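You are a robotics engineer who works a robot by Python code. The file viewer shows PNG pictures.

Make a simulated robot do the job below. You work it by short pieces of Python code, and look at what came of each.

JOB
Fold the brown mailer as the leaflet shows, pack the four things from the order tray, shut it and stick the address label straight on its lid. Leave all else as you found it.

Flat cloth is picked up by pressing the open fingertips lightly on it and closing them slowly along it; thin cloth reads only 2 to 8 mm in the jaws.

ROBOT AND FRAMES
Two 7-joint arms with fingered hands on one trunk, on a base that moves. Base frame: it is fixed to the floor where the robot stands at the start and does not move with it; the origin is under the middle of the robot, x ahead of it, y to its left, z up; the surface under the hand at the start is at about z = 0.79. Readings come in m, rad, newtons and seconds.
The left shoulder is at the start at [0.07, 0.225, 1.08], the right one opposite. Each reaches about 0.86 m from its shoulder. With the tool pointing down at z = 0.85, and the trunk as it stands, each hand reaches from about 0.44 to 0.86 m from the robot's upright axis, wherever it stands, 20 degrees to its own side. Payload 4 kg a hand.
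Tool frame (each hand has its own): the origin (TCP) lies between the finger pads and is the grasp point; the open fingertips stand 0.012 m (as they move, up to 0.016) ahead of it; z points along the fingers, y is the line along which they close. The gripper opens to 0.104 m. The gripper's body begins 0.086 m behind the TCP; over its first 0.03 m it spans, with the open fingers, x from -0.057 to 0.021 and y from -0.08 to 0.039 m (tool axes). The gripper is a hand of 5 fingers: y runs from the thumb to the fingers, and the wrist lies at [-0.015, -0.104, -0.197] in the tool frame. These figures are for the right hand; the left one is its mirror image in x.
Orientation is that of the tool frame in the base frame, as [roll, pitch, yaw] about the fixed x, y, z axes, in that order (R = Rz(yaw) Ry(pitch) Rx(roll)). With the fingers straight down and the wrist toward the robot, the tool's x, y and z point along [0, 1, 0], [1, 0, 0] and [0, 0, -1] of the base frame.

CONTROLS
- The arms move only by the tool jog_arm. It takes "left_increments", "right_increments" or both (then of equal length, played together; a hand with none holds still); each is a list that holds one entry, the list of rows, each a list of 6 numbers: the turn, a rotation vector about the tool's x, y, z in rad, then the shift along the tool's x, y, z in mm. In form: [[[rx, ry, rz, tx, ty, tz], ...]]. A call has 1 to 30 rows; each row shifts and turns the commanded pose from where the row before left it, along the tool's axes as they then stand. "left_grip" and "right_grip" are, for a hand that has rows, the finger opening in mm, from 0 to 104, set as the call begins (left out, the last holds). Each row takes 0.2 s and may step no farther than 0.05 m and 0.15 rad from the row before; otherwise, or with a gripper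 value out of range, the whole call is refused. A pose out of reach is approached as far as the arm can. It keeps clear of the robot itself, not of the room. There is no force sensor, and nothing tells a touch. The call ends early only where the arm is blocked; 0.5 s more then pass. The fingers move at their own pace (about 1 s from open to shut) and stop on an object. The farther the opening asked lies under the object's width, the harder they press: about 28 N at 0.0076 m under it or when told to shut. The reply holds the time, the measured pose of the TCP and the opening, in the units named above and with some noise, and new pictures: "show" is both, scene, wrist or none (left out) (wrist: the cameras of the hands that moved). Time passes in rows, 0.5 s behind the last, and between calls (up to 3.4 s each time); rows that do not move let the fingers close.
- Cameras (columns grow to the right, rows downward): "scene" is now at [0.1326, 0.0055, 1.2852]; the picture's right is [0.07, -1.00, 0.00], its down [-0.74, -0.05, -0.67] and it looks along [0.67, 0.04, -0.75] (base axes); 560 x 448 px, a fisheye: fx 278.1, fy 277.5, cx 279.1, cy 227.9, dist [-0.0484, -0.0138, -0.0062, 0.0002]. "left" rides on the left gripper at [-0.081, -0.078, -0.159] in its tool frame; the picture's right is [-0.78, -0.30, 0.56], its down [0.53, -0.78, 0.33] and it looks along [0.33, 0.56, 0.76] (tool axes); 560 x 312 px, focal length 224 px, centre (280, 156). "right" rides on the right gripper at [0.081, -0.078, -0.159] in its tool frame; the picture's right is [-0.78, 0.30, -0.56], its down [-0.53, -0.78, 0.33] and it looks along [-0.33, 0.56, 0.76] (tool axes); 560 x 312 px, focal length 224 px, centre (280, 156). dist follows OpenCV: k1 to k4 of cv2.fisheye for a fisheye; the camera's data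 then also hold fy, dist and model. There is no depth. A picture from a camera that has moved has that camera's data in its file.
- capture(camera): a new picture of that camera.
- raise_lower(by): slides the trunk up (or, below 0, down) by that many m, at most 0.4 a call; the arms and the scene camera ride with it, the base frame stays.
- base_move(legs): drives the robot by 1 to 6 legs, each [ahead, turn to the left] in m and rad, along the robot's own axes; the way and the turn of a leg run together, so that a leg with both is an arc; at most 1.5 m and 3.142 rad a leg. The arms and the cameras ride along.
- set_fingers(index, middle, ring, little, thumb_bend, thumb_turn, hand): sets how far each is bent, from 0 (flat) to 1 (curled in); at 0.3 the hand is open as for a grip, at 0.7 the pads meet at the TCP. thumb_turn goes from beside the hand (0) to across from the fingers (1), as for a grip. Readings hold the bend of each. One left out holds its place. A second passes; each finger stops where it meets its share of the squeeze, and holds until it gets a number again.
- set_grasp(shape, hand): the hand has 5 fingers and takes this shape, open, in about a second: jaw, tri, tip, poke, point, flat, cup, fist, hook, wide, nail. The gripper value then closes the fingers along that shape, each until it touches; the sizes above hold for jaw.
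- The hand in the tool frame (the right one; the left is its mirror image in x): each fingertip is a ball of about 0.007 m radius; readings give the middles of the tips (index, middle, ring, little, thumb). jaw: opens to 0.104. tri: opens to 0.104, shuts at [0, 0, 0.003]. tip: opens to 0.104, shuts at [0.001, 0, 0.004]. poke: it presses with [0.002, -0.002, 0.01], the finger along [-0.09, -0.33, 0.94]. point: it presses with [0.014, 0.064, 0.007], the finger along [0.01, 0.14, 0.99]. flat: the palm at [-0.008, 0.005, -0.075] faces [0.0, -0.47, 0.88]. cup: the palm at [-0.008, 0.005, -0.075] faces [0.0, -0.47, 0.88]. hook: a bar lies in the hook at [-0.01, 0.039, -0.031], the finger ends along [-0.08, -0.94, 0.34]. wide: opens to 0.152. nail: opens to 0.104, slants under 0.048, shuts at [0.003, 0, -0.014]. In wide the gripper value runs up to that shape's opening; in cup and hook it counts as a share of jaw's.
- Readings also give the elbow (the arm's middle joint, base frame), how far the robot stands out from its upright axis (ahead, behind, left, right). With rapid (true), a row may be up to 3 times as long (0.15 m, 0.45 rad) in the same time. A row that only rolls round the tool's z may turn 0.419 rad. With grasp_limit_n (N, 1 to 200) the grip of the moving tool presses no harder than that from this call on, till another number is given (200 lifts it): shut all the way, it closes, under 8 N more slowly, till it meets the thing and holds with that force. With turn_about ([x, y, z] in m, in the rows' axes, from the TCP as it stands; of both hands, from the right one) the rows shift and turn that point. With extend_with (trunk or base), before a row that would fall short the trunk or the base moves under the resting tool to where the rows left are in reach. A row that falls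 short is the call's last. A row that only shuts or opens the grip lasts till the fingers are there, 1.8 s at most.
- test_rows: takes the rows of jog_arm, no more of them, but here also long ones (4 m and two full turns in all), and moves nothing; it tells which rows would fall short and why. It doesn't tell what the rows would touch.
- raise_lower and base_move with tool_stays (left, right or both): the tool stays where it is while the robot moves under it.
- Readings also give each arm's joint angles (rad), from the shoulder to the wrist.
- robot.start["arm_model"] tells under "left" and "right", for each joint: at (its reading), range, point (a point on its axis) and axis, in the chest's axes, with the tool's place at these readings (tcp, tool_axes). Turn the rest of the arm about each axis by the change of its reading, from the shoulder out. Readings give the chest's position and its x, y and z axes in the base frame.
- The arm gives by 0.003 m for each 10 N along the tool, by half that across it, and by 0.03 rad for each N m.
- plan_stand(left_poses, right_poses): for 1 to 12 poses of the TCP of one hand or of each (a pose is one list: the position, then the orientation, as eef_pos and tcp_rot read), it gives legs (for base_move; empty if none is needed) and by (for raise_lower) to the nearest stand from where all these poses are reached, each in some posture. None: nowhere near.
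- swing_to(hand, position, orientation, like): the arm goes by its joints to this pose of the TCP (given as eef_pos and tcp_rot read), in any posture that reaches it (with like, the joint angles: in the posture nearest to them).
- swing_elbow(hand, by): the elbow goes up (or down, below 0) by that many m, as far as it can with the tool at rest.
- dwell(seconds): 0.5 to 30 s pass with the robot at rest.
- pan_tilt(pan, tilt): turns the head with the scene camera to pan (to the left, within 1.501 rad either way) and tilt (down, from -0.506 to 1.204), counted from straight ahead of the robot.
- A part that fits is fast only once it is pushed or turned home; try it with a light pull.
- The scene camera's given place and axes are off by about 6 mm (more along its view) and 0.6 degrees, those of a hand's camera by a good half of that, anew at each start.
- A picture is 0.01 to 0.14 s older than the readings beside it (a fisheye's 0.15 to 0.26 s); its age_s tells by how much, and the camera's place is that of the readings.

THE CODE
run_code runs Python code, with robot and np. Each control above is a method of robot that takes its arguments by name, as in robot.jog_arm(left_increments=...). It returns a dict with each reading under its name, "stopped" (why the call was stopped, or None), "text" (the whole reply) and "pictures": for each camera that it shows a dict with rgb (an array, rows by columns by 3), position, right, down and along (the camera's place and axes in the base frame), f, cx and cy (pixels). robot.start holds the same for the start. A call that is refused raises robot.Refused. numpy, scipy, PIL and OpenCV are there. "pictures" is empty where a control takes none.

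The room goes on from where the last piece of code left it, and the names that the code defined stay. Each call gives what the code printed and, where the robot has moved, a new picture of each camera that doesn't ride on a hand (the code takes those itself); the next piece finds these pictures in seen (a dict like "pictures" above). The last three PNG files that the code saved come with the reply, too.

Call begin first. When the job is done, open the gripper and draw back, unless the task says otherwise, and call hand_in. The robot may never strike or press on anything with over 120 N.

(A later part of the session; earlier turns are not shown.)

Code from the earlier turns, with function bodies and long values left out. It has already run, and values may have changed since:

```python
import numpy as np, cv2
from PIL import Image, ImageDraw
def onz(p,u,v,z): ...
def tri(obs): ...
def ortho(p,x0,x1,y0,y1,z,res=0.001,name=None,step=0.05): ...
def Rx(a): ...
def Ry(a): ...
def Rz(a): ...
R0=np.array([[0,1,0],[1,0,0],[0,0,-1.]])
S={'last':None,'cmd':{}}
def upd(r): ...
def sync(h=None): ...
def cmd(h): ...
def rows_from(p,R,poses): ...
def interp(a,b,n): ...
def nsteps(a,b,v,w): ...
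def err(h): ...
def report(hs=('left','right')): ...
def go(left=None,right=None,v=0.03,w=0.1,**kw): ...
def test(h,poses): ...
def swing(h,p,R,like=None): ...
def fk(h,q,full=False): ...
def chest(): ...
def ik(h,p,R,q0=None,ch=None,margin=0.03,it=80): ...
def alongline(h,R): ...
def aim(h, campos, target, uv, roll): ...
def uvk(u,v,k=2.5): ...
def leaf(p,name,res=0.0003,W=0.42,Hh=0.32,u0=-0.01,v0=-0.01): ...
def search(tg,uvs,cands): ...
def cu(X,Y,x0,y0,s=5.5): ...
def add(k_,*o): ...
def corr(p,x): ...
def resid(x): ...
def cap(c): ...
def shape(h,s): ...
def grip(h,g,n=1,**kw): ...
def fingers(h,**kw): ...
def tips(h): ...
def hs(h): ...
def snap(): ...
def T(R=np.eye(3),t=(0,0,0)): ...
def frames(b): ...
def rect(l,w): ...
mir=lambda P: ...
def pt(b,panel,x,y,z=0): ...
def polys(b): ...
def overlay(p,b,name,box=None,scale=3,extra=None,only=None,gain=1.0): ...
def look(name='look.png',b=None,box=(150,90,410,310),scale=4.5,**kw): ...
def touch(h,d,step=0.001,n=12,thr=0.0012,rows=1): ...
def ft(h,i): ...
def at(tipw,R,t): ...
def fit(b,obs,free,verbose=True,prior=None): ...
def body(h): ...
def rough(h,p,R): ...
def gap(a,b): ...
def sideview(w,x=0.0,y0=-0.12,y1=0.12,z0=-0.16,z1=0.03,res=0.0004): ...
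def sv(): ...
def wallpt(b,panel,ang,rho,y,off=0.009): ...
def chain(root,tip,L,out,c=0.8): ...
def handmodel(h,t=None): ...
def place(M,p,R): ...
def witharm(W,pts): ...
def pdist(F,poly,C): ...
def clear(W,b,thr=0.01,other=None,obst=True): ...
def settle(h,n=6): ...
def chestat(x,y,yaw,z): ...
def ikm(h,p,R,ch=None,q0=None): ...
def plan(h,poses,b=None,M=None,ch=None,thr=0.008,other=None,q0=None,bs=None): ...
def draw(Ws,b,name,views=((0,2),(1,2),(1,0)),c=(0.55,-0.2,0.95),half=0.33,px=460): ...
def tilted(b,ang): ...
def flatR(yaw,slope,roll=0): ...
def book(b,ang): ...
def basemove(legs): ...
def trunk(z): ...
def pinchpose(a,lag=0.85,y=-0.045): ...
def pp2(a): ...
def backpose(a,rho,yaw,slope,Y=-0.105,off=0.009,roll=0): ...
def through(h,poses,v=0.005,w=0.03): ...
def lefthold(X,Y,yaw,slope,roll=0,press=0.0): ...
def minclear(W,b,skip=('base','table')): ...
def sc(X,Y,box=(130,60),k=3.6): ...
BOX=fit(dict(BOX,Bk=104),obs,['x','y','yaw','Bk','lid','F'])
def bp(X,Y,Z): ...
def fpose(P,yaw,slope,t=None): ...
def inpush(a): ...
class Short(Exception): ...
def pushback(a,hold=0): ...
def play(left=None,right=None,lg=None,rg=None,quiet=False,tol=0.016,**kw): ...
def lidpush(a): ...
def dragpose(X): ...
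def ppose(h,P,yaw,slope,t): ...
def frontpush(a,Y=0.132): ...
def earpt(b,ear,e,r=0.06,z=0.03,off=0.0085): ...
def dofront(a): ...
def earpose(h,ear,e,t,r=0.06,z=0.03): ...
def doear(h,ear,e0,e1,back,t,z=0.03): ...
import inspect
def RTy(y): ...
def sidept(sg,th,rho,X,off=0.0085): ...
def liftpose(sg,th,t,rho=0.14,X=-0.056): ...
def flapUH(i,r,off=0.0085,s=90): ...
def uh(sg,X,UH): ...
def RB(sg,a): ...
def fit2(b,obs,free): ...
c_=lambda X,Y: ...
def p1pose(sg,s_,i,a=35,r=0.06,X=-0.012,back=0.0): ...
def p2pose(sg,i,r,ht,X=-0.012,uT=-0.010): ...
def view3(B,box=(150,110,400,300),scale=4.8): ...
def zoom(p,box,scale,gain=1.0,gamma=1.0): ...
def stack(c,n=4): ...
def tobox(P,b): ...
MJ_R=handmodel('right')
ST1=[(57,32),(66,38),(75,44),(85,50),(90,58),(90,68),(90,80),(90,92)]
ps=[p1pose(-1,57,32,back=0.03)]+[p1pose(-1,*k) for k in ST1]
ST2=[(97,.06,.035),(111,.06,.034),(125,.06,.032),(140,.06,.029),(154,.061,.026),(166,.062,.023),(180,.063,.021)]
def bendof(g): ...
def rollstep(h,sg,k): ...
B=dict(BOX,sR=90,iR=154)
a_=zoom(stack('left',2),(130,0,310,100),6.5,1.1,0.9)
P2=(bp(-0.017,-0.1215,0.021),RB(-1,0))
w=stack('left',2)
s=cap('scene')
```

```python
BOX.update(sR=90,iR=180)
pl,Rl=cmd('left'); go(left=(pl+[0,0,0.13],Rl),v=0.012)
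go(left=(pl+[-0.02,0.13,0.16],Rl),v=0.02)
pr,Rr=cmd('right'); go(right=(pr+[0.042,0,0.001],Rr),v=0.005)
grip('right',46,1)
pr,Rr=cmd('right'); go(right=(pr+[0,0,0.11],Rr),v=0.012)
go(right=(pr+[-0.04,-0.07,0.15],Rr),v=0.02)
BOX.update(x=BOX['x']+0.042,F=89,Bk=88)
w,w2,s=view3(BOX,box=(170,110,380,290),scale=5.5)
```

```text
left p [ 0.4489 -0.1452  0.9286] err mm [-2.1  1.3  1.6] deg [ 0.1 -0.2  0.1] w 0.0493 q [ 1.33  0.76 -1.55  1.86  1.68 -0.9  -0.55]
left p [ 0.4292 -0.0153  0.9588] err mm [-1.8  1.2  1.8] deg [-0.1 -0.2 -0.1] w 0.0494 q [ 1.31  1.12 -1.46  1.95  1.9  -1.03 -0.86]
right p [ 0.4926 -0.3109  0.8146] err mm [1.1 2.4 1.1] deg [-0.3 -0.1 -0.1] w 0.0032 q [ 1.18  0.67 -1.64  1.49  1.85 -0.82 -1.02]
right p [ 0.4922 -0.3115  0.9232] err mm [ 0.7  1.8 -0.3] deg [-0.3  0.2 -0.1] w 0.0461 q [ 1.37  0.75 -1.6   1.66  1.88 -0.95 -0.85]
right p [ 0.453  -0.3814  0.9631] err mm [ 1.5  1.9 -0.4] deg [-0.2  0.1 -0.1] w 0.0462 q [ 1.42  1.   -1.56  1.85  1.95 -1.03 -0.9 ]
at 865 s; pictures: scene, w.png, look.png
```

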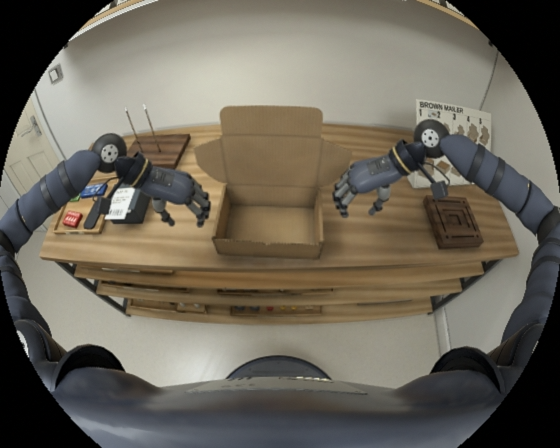

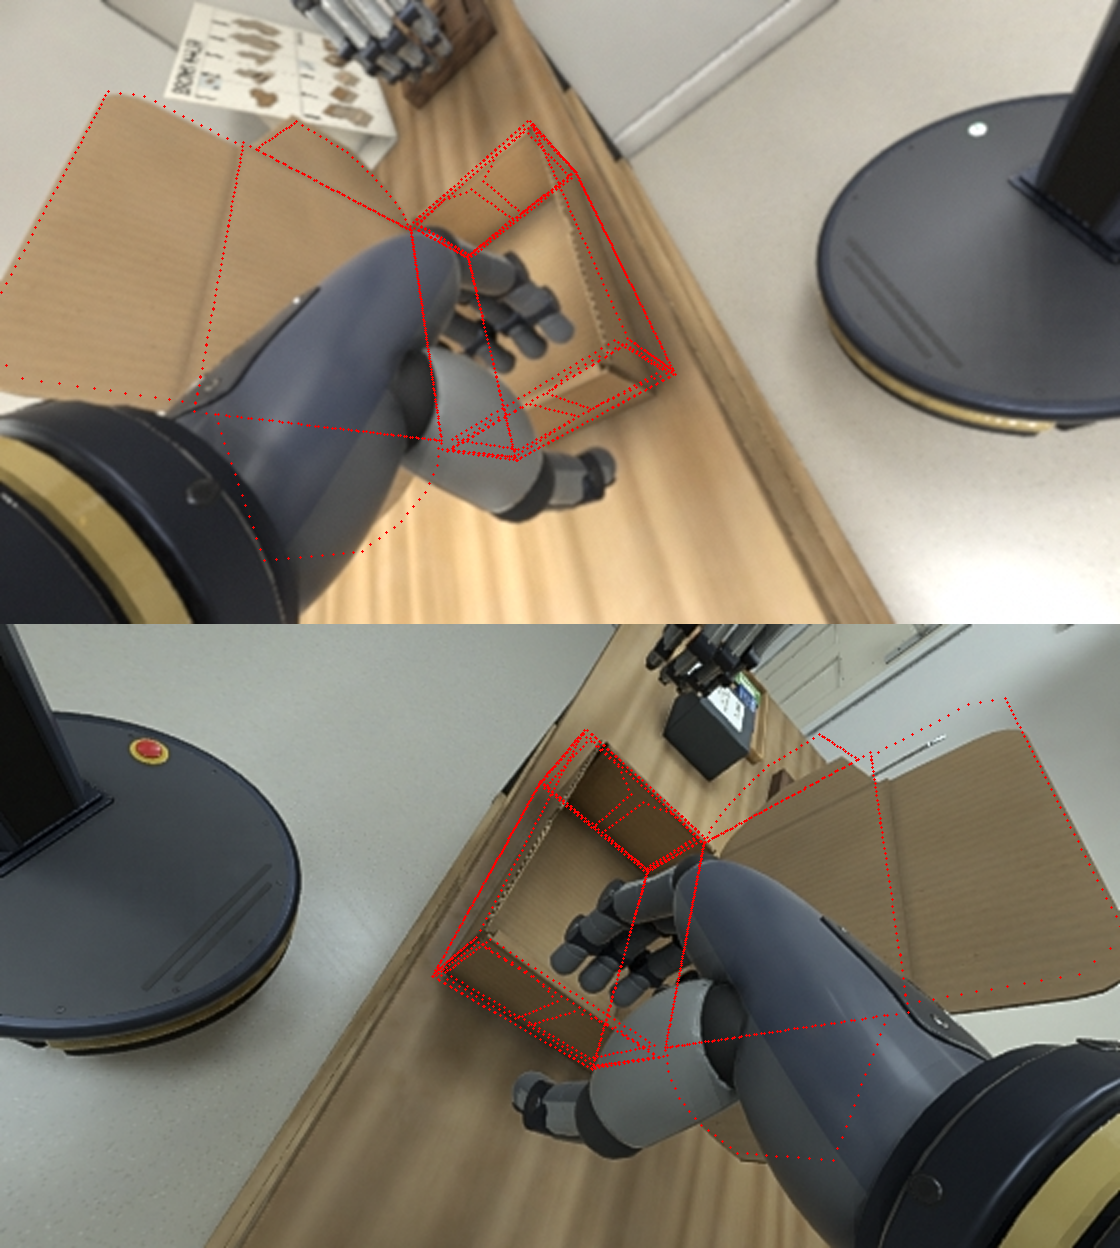

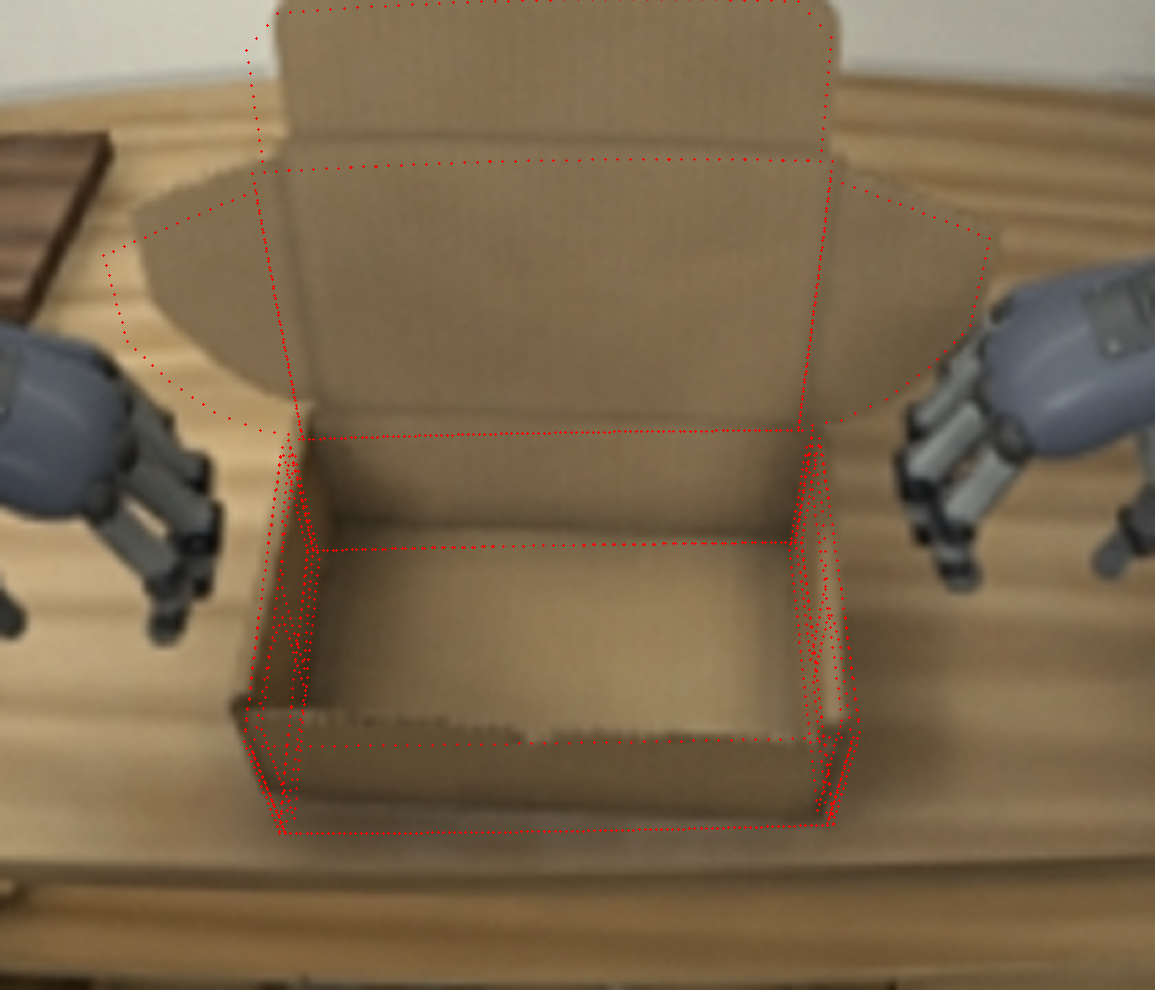

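```python
s=stack('scene',3); w=cap('left'); w2=cap('right')
c_=lambda X,Y: cu(X,Y,170,110,5.5)
obs=[(s,'F',0.083,0.1255,*c_(240,712)),(s,'F',0.083,0.1255,*c_(848,740)),(s,'F',0.0,0.1255,*c_(277,796)),(s,'F',0.0,0.1255,*c_(826,822)),(s,'lid',0.158,0.118,*c_(290,135)),(s,'lid',0.158,0.118,*c_(830,142)),(s,'Bk',0.083,0.118,*c_(312,408)),(s,'Bk',0.083,0.118,*c_(812,421)),
 (w,'F',0.083,0.1255,603/2-.25,367/2-.25),(w,'F',0.0,0.1255,655/2-.25,391/2-.25),(w2,'F',0.083,0.1255,484/2-.25,(936-624)/2-.25),(w2,'F',0.0,0.1255,437/2-.25,(980-624)/2-.25),(w2,'F',0.083,0.1255,603/2-.25,(743-624)/2-.25)]
B=fit2(dict(BOX,x=0.515,yaw=-2),obs,['x','y','yaw','F','Bk','lid'])
BOX.update(B)
overlay(s,BOX,'look.png',(170,95,380,275),5.5)
r=upd(robot.pan_tilt(pan=0.85,tilt=0.65)); s2=stack('scene',3)
Image.fromarray(zoom(s2,(180,130,400,300),5.4)).save('z1.png')
```

```text
{'x': 0.5157, 'y': -0.1922, 'yaw': -2.6779, 'F': 90.3386, 'Bk': 84.6681, 'lid': -0.6938} res [1.7 2.4 0.3 1.7 1.7 2.9 1.8 0.6 3.1 2.  0.6 5.4 0.6]
at 866 s; pictures: scene, look.png, z1.png
```

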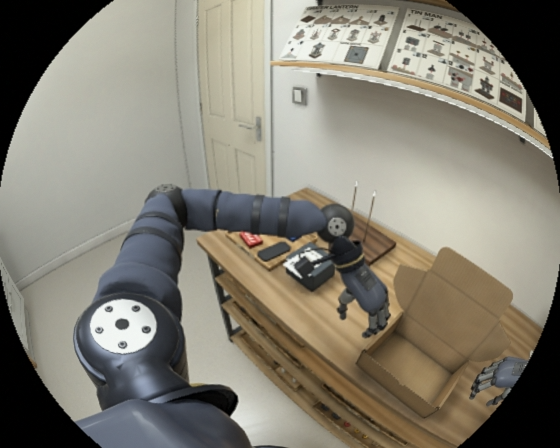

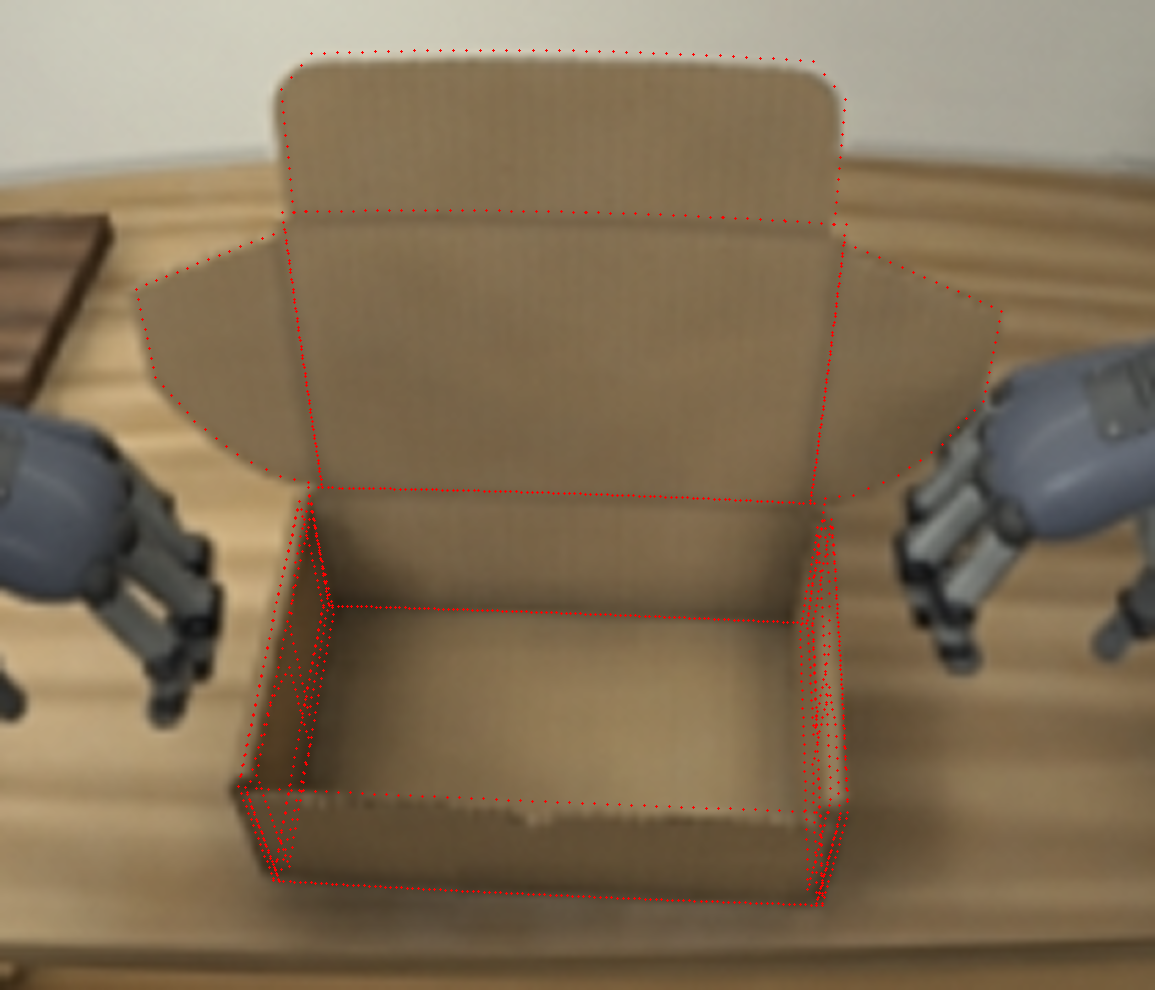

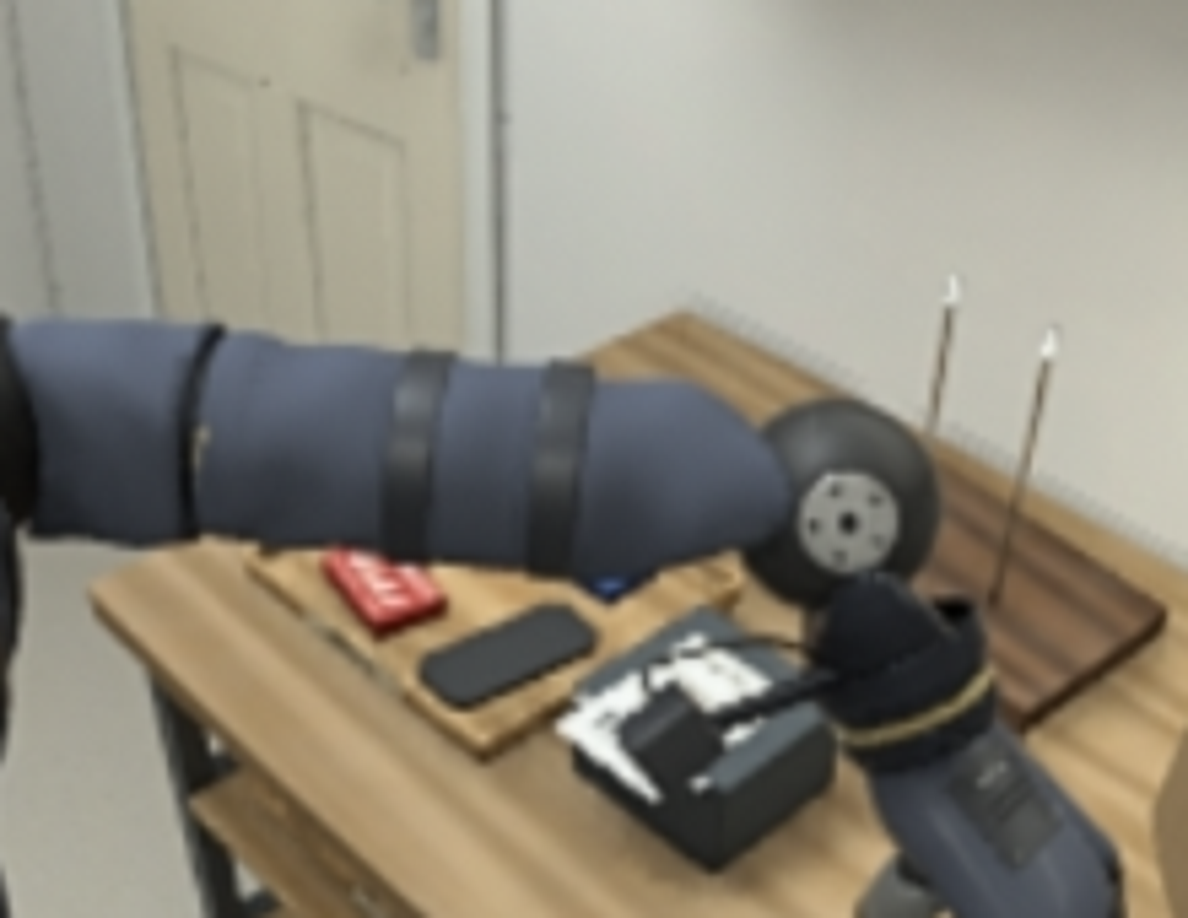

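```python
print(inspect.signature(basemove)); print(S['last']['robot x, y, heading'])
upd(robot.pan_tilt(pan=0.0,tilt=1.0))
psr=[(np.array([0.36,-0.52,0.98]),Rz(60)@Ry(-10)@R0)]; psl=[(np.array([0.40,0.05,0.99]),Rz(-75)@Ry(-10)@R0)]
plan('right',psr); plan('left',psl); print(test('right',psr)); print(test('left',psl))
```

```text
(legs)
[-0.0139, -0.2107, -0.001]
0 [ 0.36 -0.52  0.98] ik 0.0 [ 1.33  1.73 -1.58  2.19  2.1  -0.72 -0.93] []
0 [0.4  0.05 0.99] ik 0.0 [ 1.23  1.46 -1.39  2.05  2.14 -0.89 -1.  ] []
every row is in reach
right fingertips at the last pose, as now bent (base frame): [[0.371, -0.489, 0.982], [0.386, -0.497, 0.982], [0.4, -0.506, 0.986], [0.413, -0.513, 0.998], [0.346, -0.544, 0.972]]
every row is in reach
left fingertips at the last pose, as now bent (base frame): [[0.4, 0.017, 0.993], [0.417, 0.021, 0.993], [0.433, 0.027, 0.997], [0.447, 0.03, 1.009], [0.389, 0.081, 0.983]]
at 868 s; pictures: scene
```

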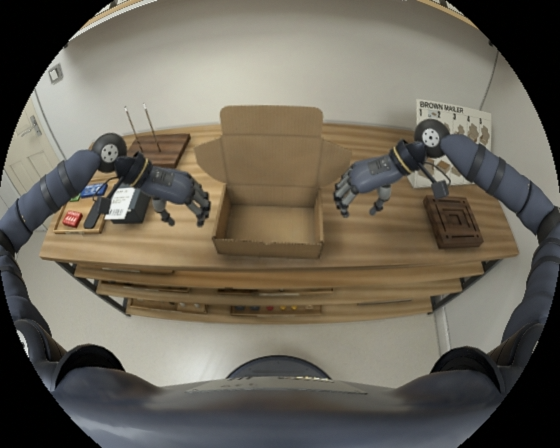

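```python
go(left=psl[0],right=psr[0],v=0.02)
print(S['last']['left_elbow'],S['last']['right_elbow'],S['last']['stands out'])
upd(robot.pan_tilt(pan=1.5,tilt=0.5)); a=cap('scene'); upd(robot.pan_tilt(pan=-1.5,tilt=0.5)); b=cap('scene'); upd(robot.pan_tilt(pan=0,tilt=1.0))
Image.fromarray(np.hstack([a['rgb'],b['rgb']])).save('look.png')
```

```text
left p [0.3981 0.0512 0.9913] err mm [-1.9  1.2  1.3] deg [0.2 0.1 0. ] w 0.0494 q [ 1.23  1.47 -1.37  2.06  2.14 -0.91 -0.99]
right p [ 0.3607 -0.518   0.9807] err mm [0.7 2.  0.7] deg [-0.   0.1 -0.2] w 0.0462 q [ 1.32  1.73 -1.56  2.2   2.1  -0.73 -0.91]
[0.1066, 0.3399, 1.2008] [0.0266, -0.7661, 1.2262] [0.473, 0.27, 0.619, 0.618]
at 878 s; pictures: scene, look.png
```

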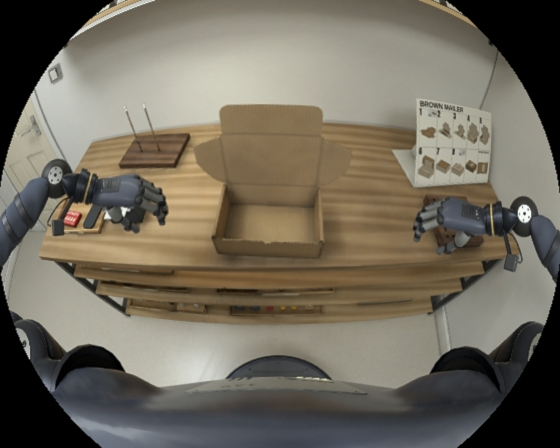

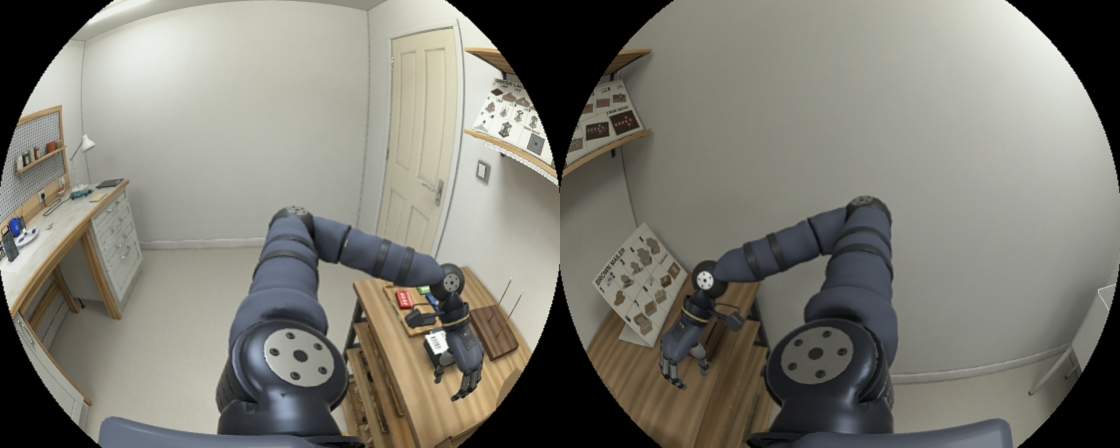

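```python
for u,v in ((118,318),(141,262),(88,408),(200,248)): print(np.round(onz(a,u,v,0.0),2))
for u,v in ((1030-560,390),(1065-560,372),(950-560,380)): print(np.round(onz(b,u,v,0.0),2))
```

```text
[-1.11  1.21  0.  ]
[-1.17  2.    0.  ]
[-1.1   0.33  0.  ]
[-0.58  2.25  0.  ]
[-1.15 -0.9   0.  ]
[-1.56 -0.93  0.  ]
[-0.58 -1.13  0.  ]
at 878 s; pictures: none, as the robot has not moved
```

```python
r=basemove([[-0.26,0],[0,1.0],[0.322,0],[0,-1.0]]); x_,y_,h_=S['last']['robot x, y, heading']; print(x_,y_,h_)
r=basemove([[0,-h_],[0.02-x_,0]] if abs(h_)>0.01 else [[0.02-x_,0]]); print(S['last']['robot x, y, heading']); report()
upd(robot.pan_tilt(pan=0.0,tilt=1.0)); s=stack('scene',3)
overlay(s,BOX,'look.png',(80,100,460,290),3.1)
```

```text
base None [-0.0967, 0.0552, -0.014] [-0.0964, 0.0549, 1.2216]
-0.0967 0.0552 -0.014
base None [0.0237, 0.0543, 0.002] [0.0235, 0.0547, 1.2206]
[0.0237, 0.0543, 0.002]
left p [0.4312 0.3168 0.9923] err mm [0. 0. 0.] deg [0. 0. 0.] w 0.0494 q [ 1.24  1.47 -1.4   2.05  2.13 -0.9  -1.  ]
right p [ 0.3948 -0.2511  0.9812] err mm [0. 0. 0.] deg [0. 0. 0.] w 0.0462 q [ 1.31  1.73 -1.56  2.19  2.1  -0.72 -0.92]
at 890 s; pictures: scene, look.png
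```

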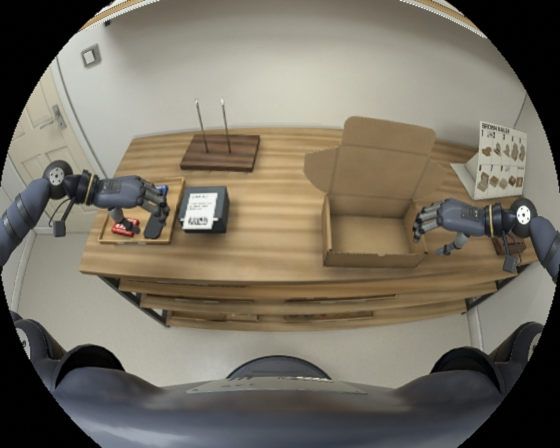

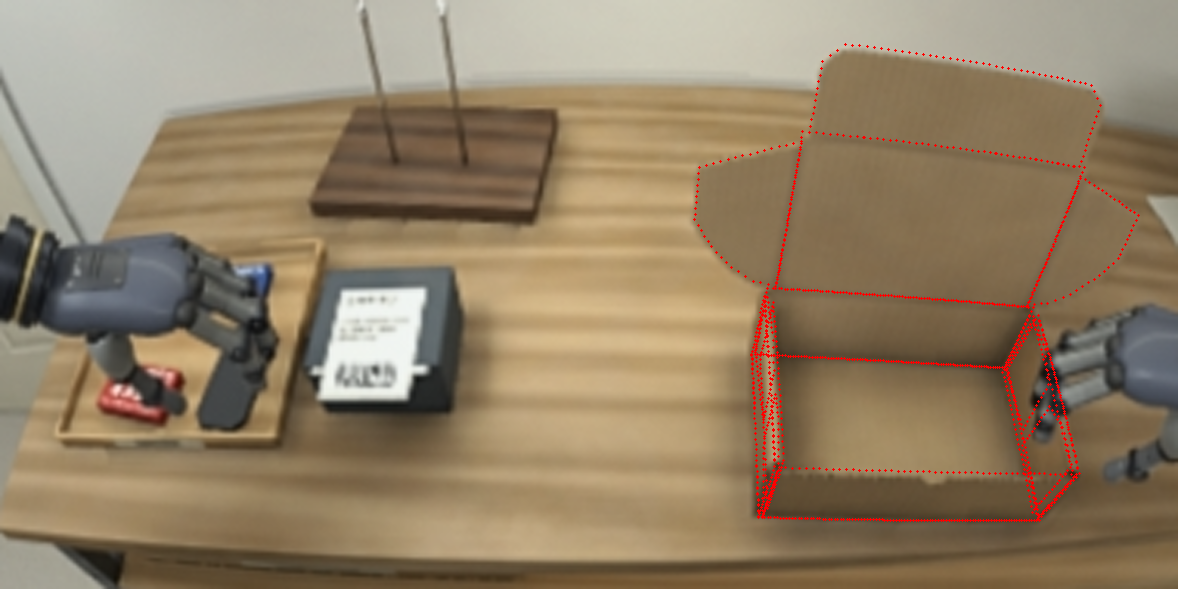

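```python
psr=[(np.array([0.33,-0.45,0.96]),Rz(35)@Ry(-15)@R0)]
plan('right',psr); print(test('right',psr)); go(right=psr[0],v=0.02)
tgt=np.array([0.62,0.49,0.80])
for cp,ro in (((0.50,0.42,1.08),0),((0.50,0.42,1.08),-30),((0.50,0.42,1.08),30),((0.58,0.52,1.10),0),((0.58,0.52,1.10),-40)):
    P=aim('left',cp,tgt,(385,140),ro); print(cp,ro,np.round(P[0],3),np.round(P[1][:,2],2),np.round(P[1][:,1],2)); plan('left',[P])
```

```text
0 [ 0.33 -0.45  0.96] ik 0.0 [ 1.4   2.11 -1.81  1.87  2.55 -0.77 -1.46] []
every row is in reach
right fingertips at the last pose, as now bent (base frame): [[0.35, -0.428, 0.964], [0.36, -0.442, 0.964], [0.369, -0.456, 0.967], [0.377, -0.468, 0.98], [0.305, -0.467, 0.949]]
right p [ 0.3304 -0.4505  0.961 ] err mm [ 0.4 -0.5  1. ] deg [ 0.1 -0.3  0.1] w 0.0462 q [ 1.45  2.12 -1.83  1.88  2.51 -0.79 -1.43]
(0.5, 0.42, 1.08) 0 [0.56  0.548 0.946] [-0.05  0.25 -0.97] [ 0.99  0.12 -0.02]
0 [0.56  0.548 0.946] ik 0.0 [ 1.24  1.35 -1.42  1.75  0.88 -1.01  0.65] []
(0.5, 0.42, 1.08) -30 [0.519 0.537 0.925] [-0.    0.04 -1.  ] [0.83 0.56 0.02]
0 [0.519 0.537 0.925] ik 0.0 [ 1.18  1.43 -1.46  1.91  0.75 -1.1   1.31] []
(0.5, 0.42, 1.08) 30 [0.603 0.535 0.961] [ 0.01  0.46 -0.89] [ 0.93 -0.32 -0.16]
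0 [0.603 0.535 0.961] ik 0.0 [ 1.32  1.23 -1.44  1.61  1.03 -0.99  0.02] []
(0.58, 0.52, 1.1) 0 [0.609 0.594 0.922] [-0.3  -0.02 -0.95] [ 0.95 -0.04 -0.3 ]
0 [0.609 0.594 0.922] ik 0.0 [ 1.35  1.05 -1.46  0.92  1.63 -1.11 -0.19] []
(0.58, 0.52, 1.1) -40 [0.549 0.576 0.916] [-0.25 -0.31 -0.92] [ 0.75  0.54 -0.39]
0 [0.549 0.576 0.916] ik 0.0 [ 1.28  1.26 -1.45  1.32  1.43 -1.15  0.76] []
at 892 s; pictures: scene
```

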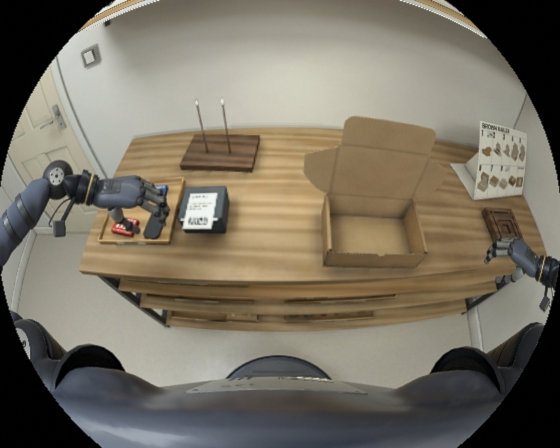

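```python
PA=aim('left',(0.53,0.44,1.09),tgt,(425,140),-20); PB=aim('left',(0.40,0.36,1.00),tgt,(425,140),0)
for P in (PA,PB): print(np.round(P[0],3),np.round(P[1][:,2],2),np.round(P[1][:,1],2))
plan('left',[PA,PB],thr=0.03); print(test('left',[PA,PB]))
go(left=PA,v=0.02,w=0.08); ta=stack('left',3)
go(left=PB,v=0.02,w=0.08); tb=stack('left',3)
Image.fromarray(zoom(ta,(280,0,560,312),4)).save('z1.png'); Image.fromarray(zoom(tb,(280,0,560,312),4)).save('z2.png')
```

```text
[0.55  0.574 0.95 ] [-0.1   0.18 -0.98] [ 0.9   0.43 -0.02]
[0.491 0.524 0.948] [ 0.34  0.54 -0.77] [0.87 0.15 0.48]
0 [0.55  0.574 0.95 ] ik 0.0 [ 1.24  1.35 -1.4   1.72  0.85 -1.16  0.92] []
1 [0.491 0.524 0.948] ik 0.0 [ 0.99  1.49 -1.59  2.22 -0.18 -1.29  1.49] []
every row is in reach
left fingertips at the last pose, as now bent (base frame): [[0.521, 0.527, 0.958], [0.516, 0.541, 0.965], [0.508, 0.553, 0.975], [0.501, 0.559, 0.992], [0.463, 0.522, 0.93]]
left p [0.5483 0.5745 0.95  ] err mm [-1.9  0.8  0.1] deg [0.  0.1 0.1] w 0.0494 q [ 1.18  1.35 -1.34  1.72  0.84 -1.17  0.91]
left p [0.4892 0.5262 0.9483] err mm [-2.1  2.2  0.4] deg [-0.2 -0.1 -0.1] w 0.0494 q [ 0.91  1.5  -1.51  2.22 -0.19 -1.28  1.49]
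at 900 s; pictures: scene, z1.png, z2.png
```

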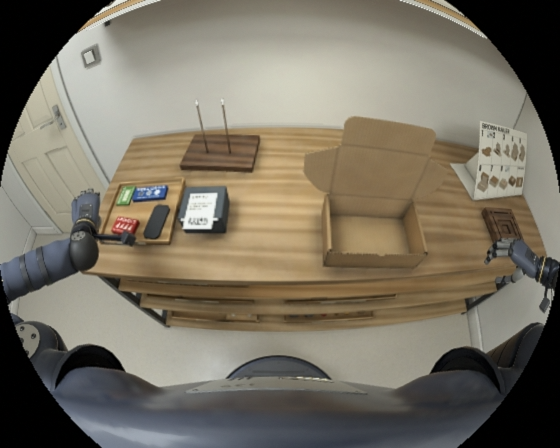

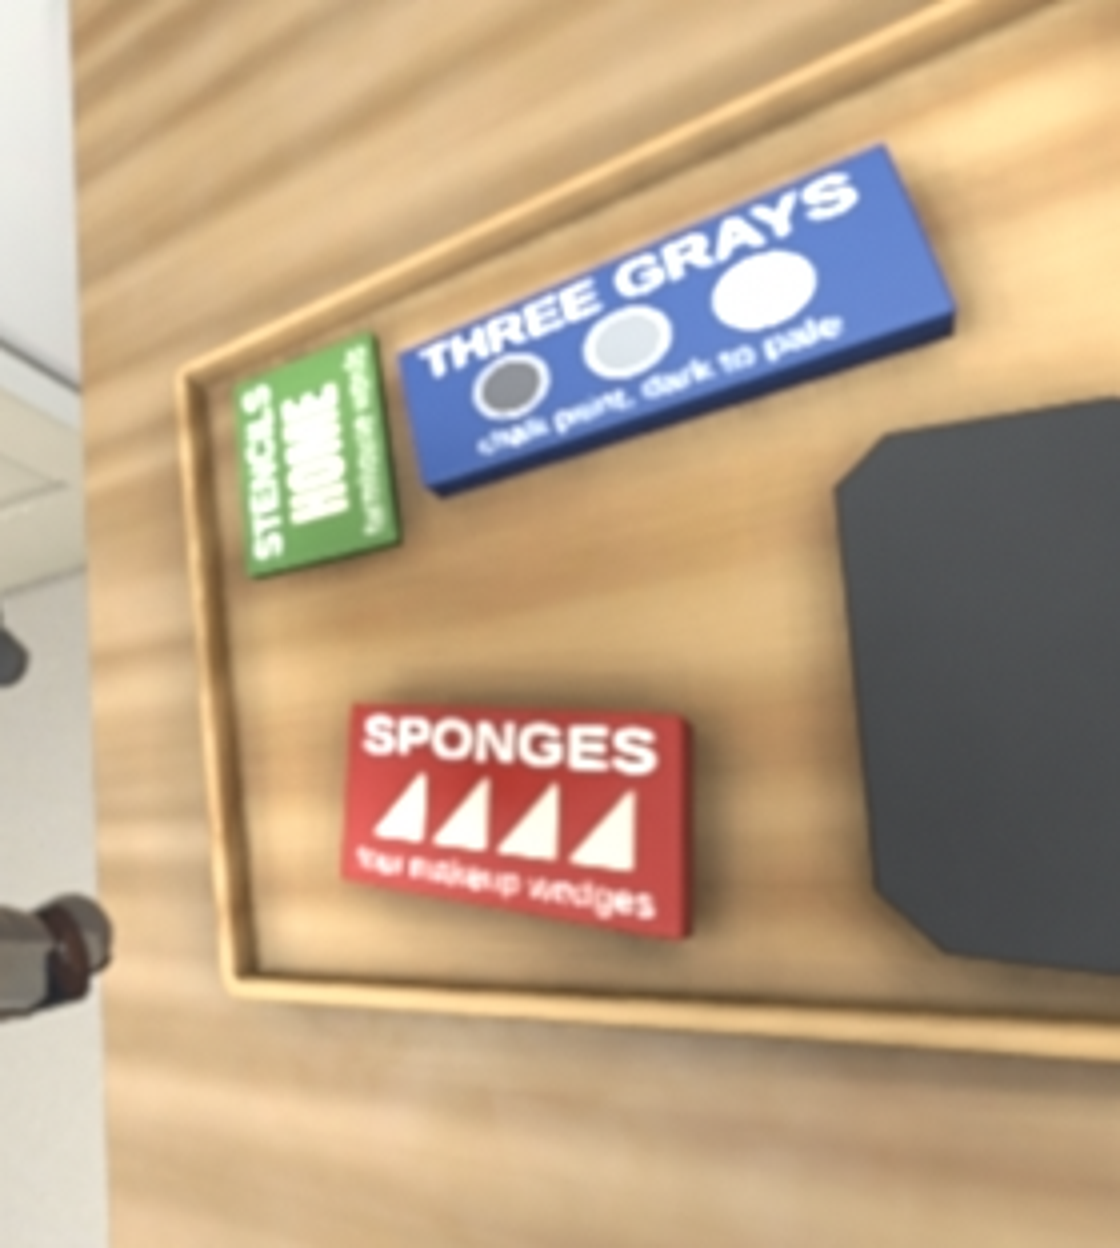

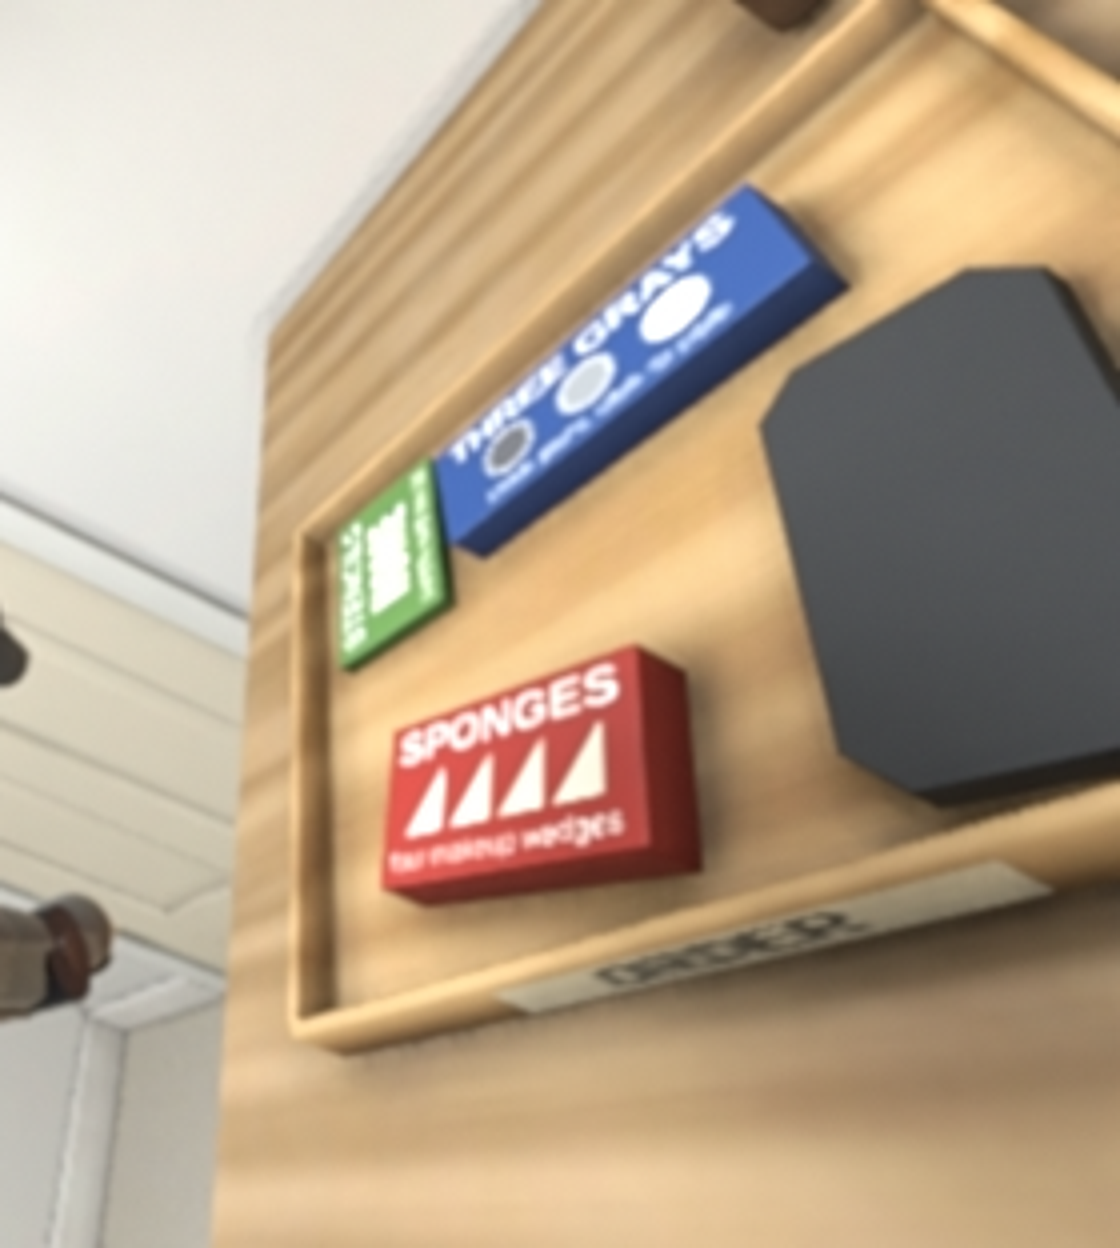

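```python
c4=lambda X,Y: cu(X,Y,280,0,4)
pairs={'red_FL':((353,704),(395,727)),'red_FR':((678,716),(637,647)),'red_NR':((671,936),(649,848)),'red_NL':((342,878),(383,886)),'red_NRb':((692,932),(702,870)),
'blue_FL':((398,354),(433,458)),'blue_FR':((884,144),(748,184)),'blue_NR':((955,308),(813,260)),'blue_NL':((428,484),(453,541)),'blue_NRb':((953,333),(848,286)),'blue_NLb':((442,497),(483,557)),
'grn_FL':((234,386),(336,527)),'grn_FR':((372,332),(428,460)),'grn_NR':((396,541),(446,599)),'grn_NL':((248,574),(341,665)),
'blk_1':((885,436),(790,374)),'blk_2':((836,488),(760,428)),'blk_3':((875,888),(838,753)),'blk_4':((945,952),(920,791)),
'tray_NL':((232,990),(298,1030)),'tray_FL':((183,374),(298,531))}
TP={}
for k,(a_,b_) in pairs.items():
    o=tri([(ta,*c4(*a_)),(tb,*c4(*b_))]); TP[k]=o[0] if isinstance(o,tuple) else o; print(k,o if not isinstance(o,tuple) else (np.round(o[0],4),np.round(o[1],4)))
```

```text
red_FL (array([0.5833, 0.5537, 0.8161]), array([0.0003, 0.0003]))
red_FR (array([0.5692, 0.4737, 0.8131]), array([0.0006, 0.0006]))
red_NR (array([0.5166, 0.4838, 0.8125]), array([0.0001, 0.0001]))
red_NL (array([0.5307, 0.5635, 0.8149]), array([0.0002, 0.0002]))
red_NRb (array([0.5168, 0.482 , 0.7982]), array([0.0007, 0.0007]))
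blue_FL (array([0.6971, 0.5272, 0.8143]), array([0.0004, 0.0004]))
blue_FR (array([0.7038, 0.4094, 0.8117]), array([0.0005, 0.0005]))
blue_NR (array([0.6559, 0.407 , 0.8117]), array([0.0004, 0.0004]))
blue_NL (array([0.6496, 0.5243, 0.8128]), array([0.0004, 0.0004]))
blue_NRb (array([0.6555, 0.4072, 0.799 ]), array([0.0005, 0.0005]))
blue_NLb (array([0.6498, 0.5245, 0.7994]), array([0.0003, 0.0003]))
grn_FL (array([0.7144, 0.5894, 0.8087]), array([0.0004, 0.0004]))
grn_FR (array([0.7154, 0.5386, 0.8039]), array([0.0009, 0.0009]))
grn_NR (array([0.6376, 0.539 , 0.8032]), array([0., 0.]))
grn_NL (array([0.6388, 0.5923, 0.8045]), array([0.0001, 0.0001]))
blk_1 (array([0.6316, 0.4237, 0.8058]), array([0.0006, 0.0006]))
blk_2 (array([0.6217, 0.4344, 0.805 ]), array([0.0006, 0.0006]))
blk_3 (array([0.5277, 0.4459, 0.8058]), array([0.0006, 0.0006]))
blk_4 (array([0.5149, 0.437 , 0.8052]), array([0., 0.]))
tray_NL (array([0.4956, 0.6053, 0.8127]), array([0.0004, 0.0004]))
tray_FL (array([0.7251, 0.6086, 0.8143]), array([0., 0.]))
at 900 s; pictures: none, as the robot has not moved
```

```python
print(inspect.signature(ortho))
t2=np.array([0.58,0.40,0.80])
PC=aim('left',(0.54,0.38,1.06),t2,(415,140),-10); PD=aim('left',(0.66,0.53,1.02),np.array([0.68,0.56,0.80]),(400,140),-10)
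for P in (PC,PD): print(np.round(P[0],3),np.round(P[1][:,2],2),np.round(P[1][:,1],2))
plan('left',[PC,PD],thr=0.03); print(test('left',[PC,PD]))
go(left=PC,v=0.02,w=0.08); tc=stack('left',3)
Image.fromarray(zoom(tc,(280,0,560,312),4)).save('z1.png')
s=stack('scene',3); Image.fromarray(zoom(s,(90,165,240,255),8)).save('z2.png')
```

```text
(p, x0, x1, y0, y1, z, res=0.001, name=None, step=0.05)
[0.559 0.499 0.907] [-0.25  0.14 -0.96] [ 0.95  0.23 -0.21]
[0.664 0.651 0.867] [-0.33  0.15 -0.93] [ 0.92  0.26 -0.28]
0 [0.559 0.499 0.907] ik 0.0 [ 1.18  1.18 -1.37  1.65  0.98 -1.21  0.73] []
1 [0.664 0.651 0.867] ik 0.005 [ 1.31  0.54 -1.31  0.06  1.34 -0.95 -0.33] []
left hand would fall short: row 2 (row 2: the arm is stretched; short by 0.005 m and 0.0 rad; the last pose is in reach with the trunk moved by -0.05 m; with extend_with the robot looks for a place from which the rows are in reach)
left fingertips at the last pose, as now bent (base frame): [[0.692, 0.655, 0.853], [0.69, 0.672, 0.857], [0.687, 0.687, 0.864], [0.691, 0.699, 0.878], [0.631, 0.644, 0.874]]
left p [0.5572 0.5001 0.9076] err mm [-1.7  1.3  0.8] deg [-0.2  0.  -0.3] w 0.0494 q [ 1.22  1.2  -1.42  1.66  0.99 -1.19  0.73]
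at 903 s; pictures: scene, z1.png, z2.png
```

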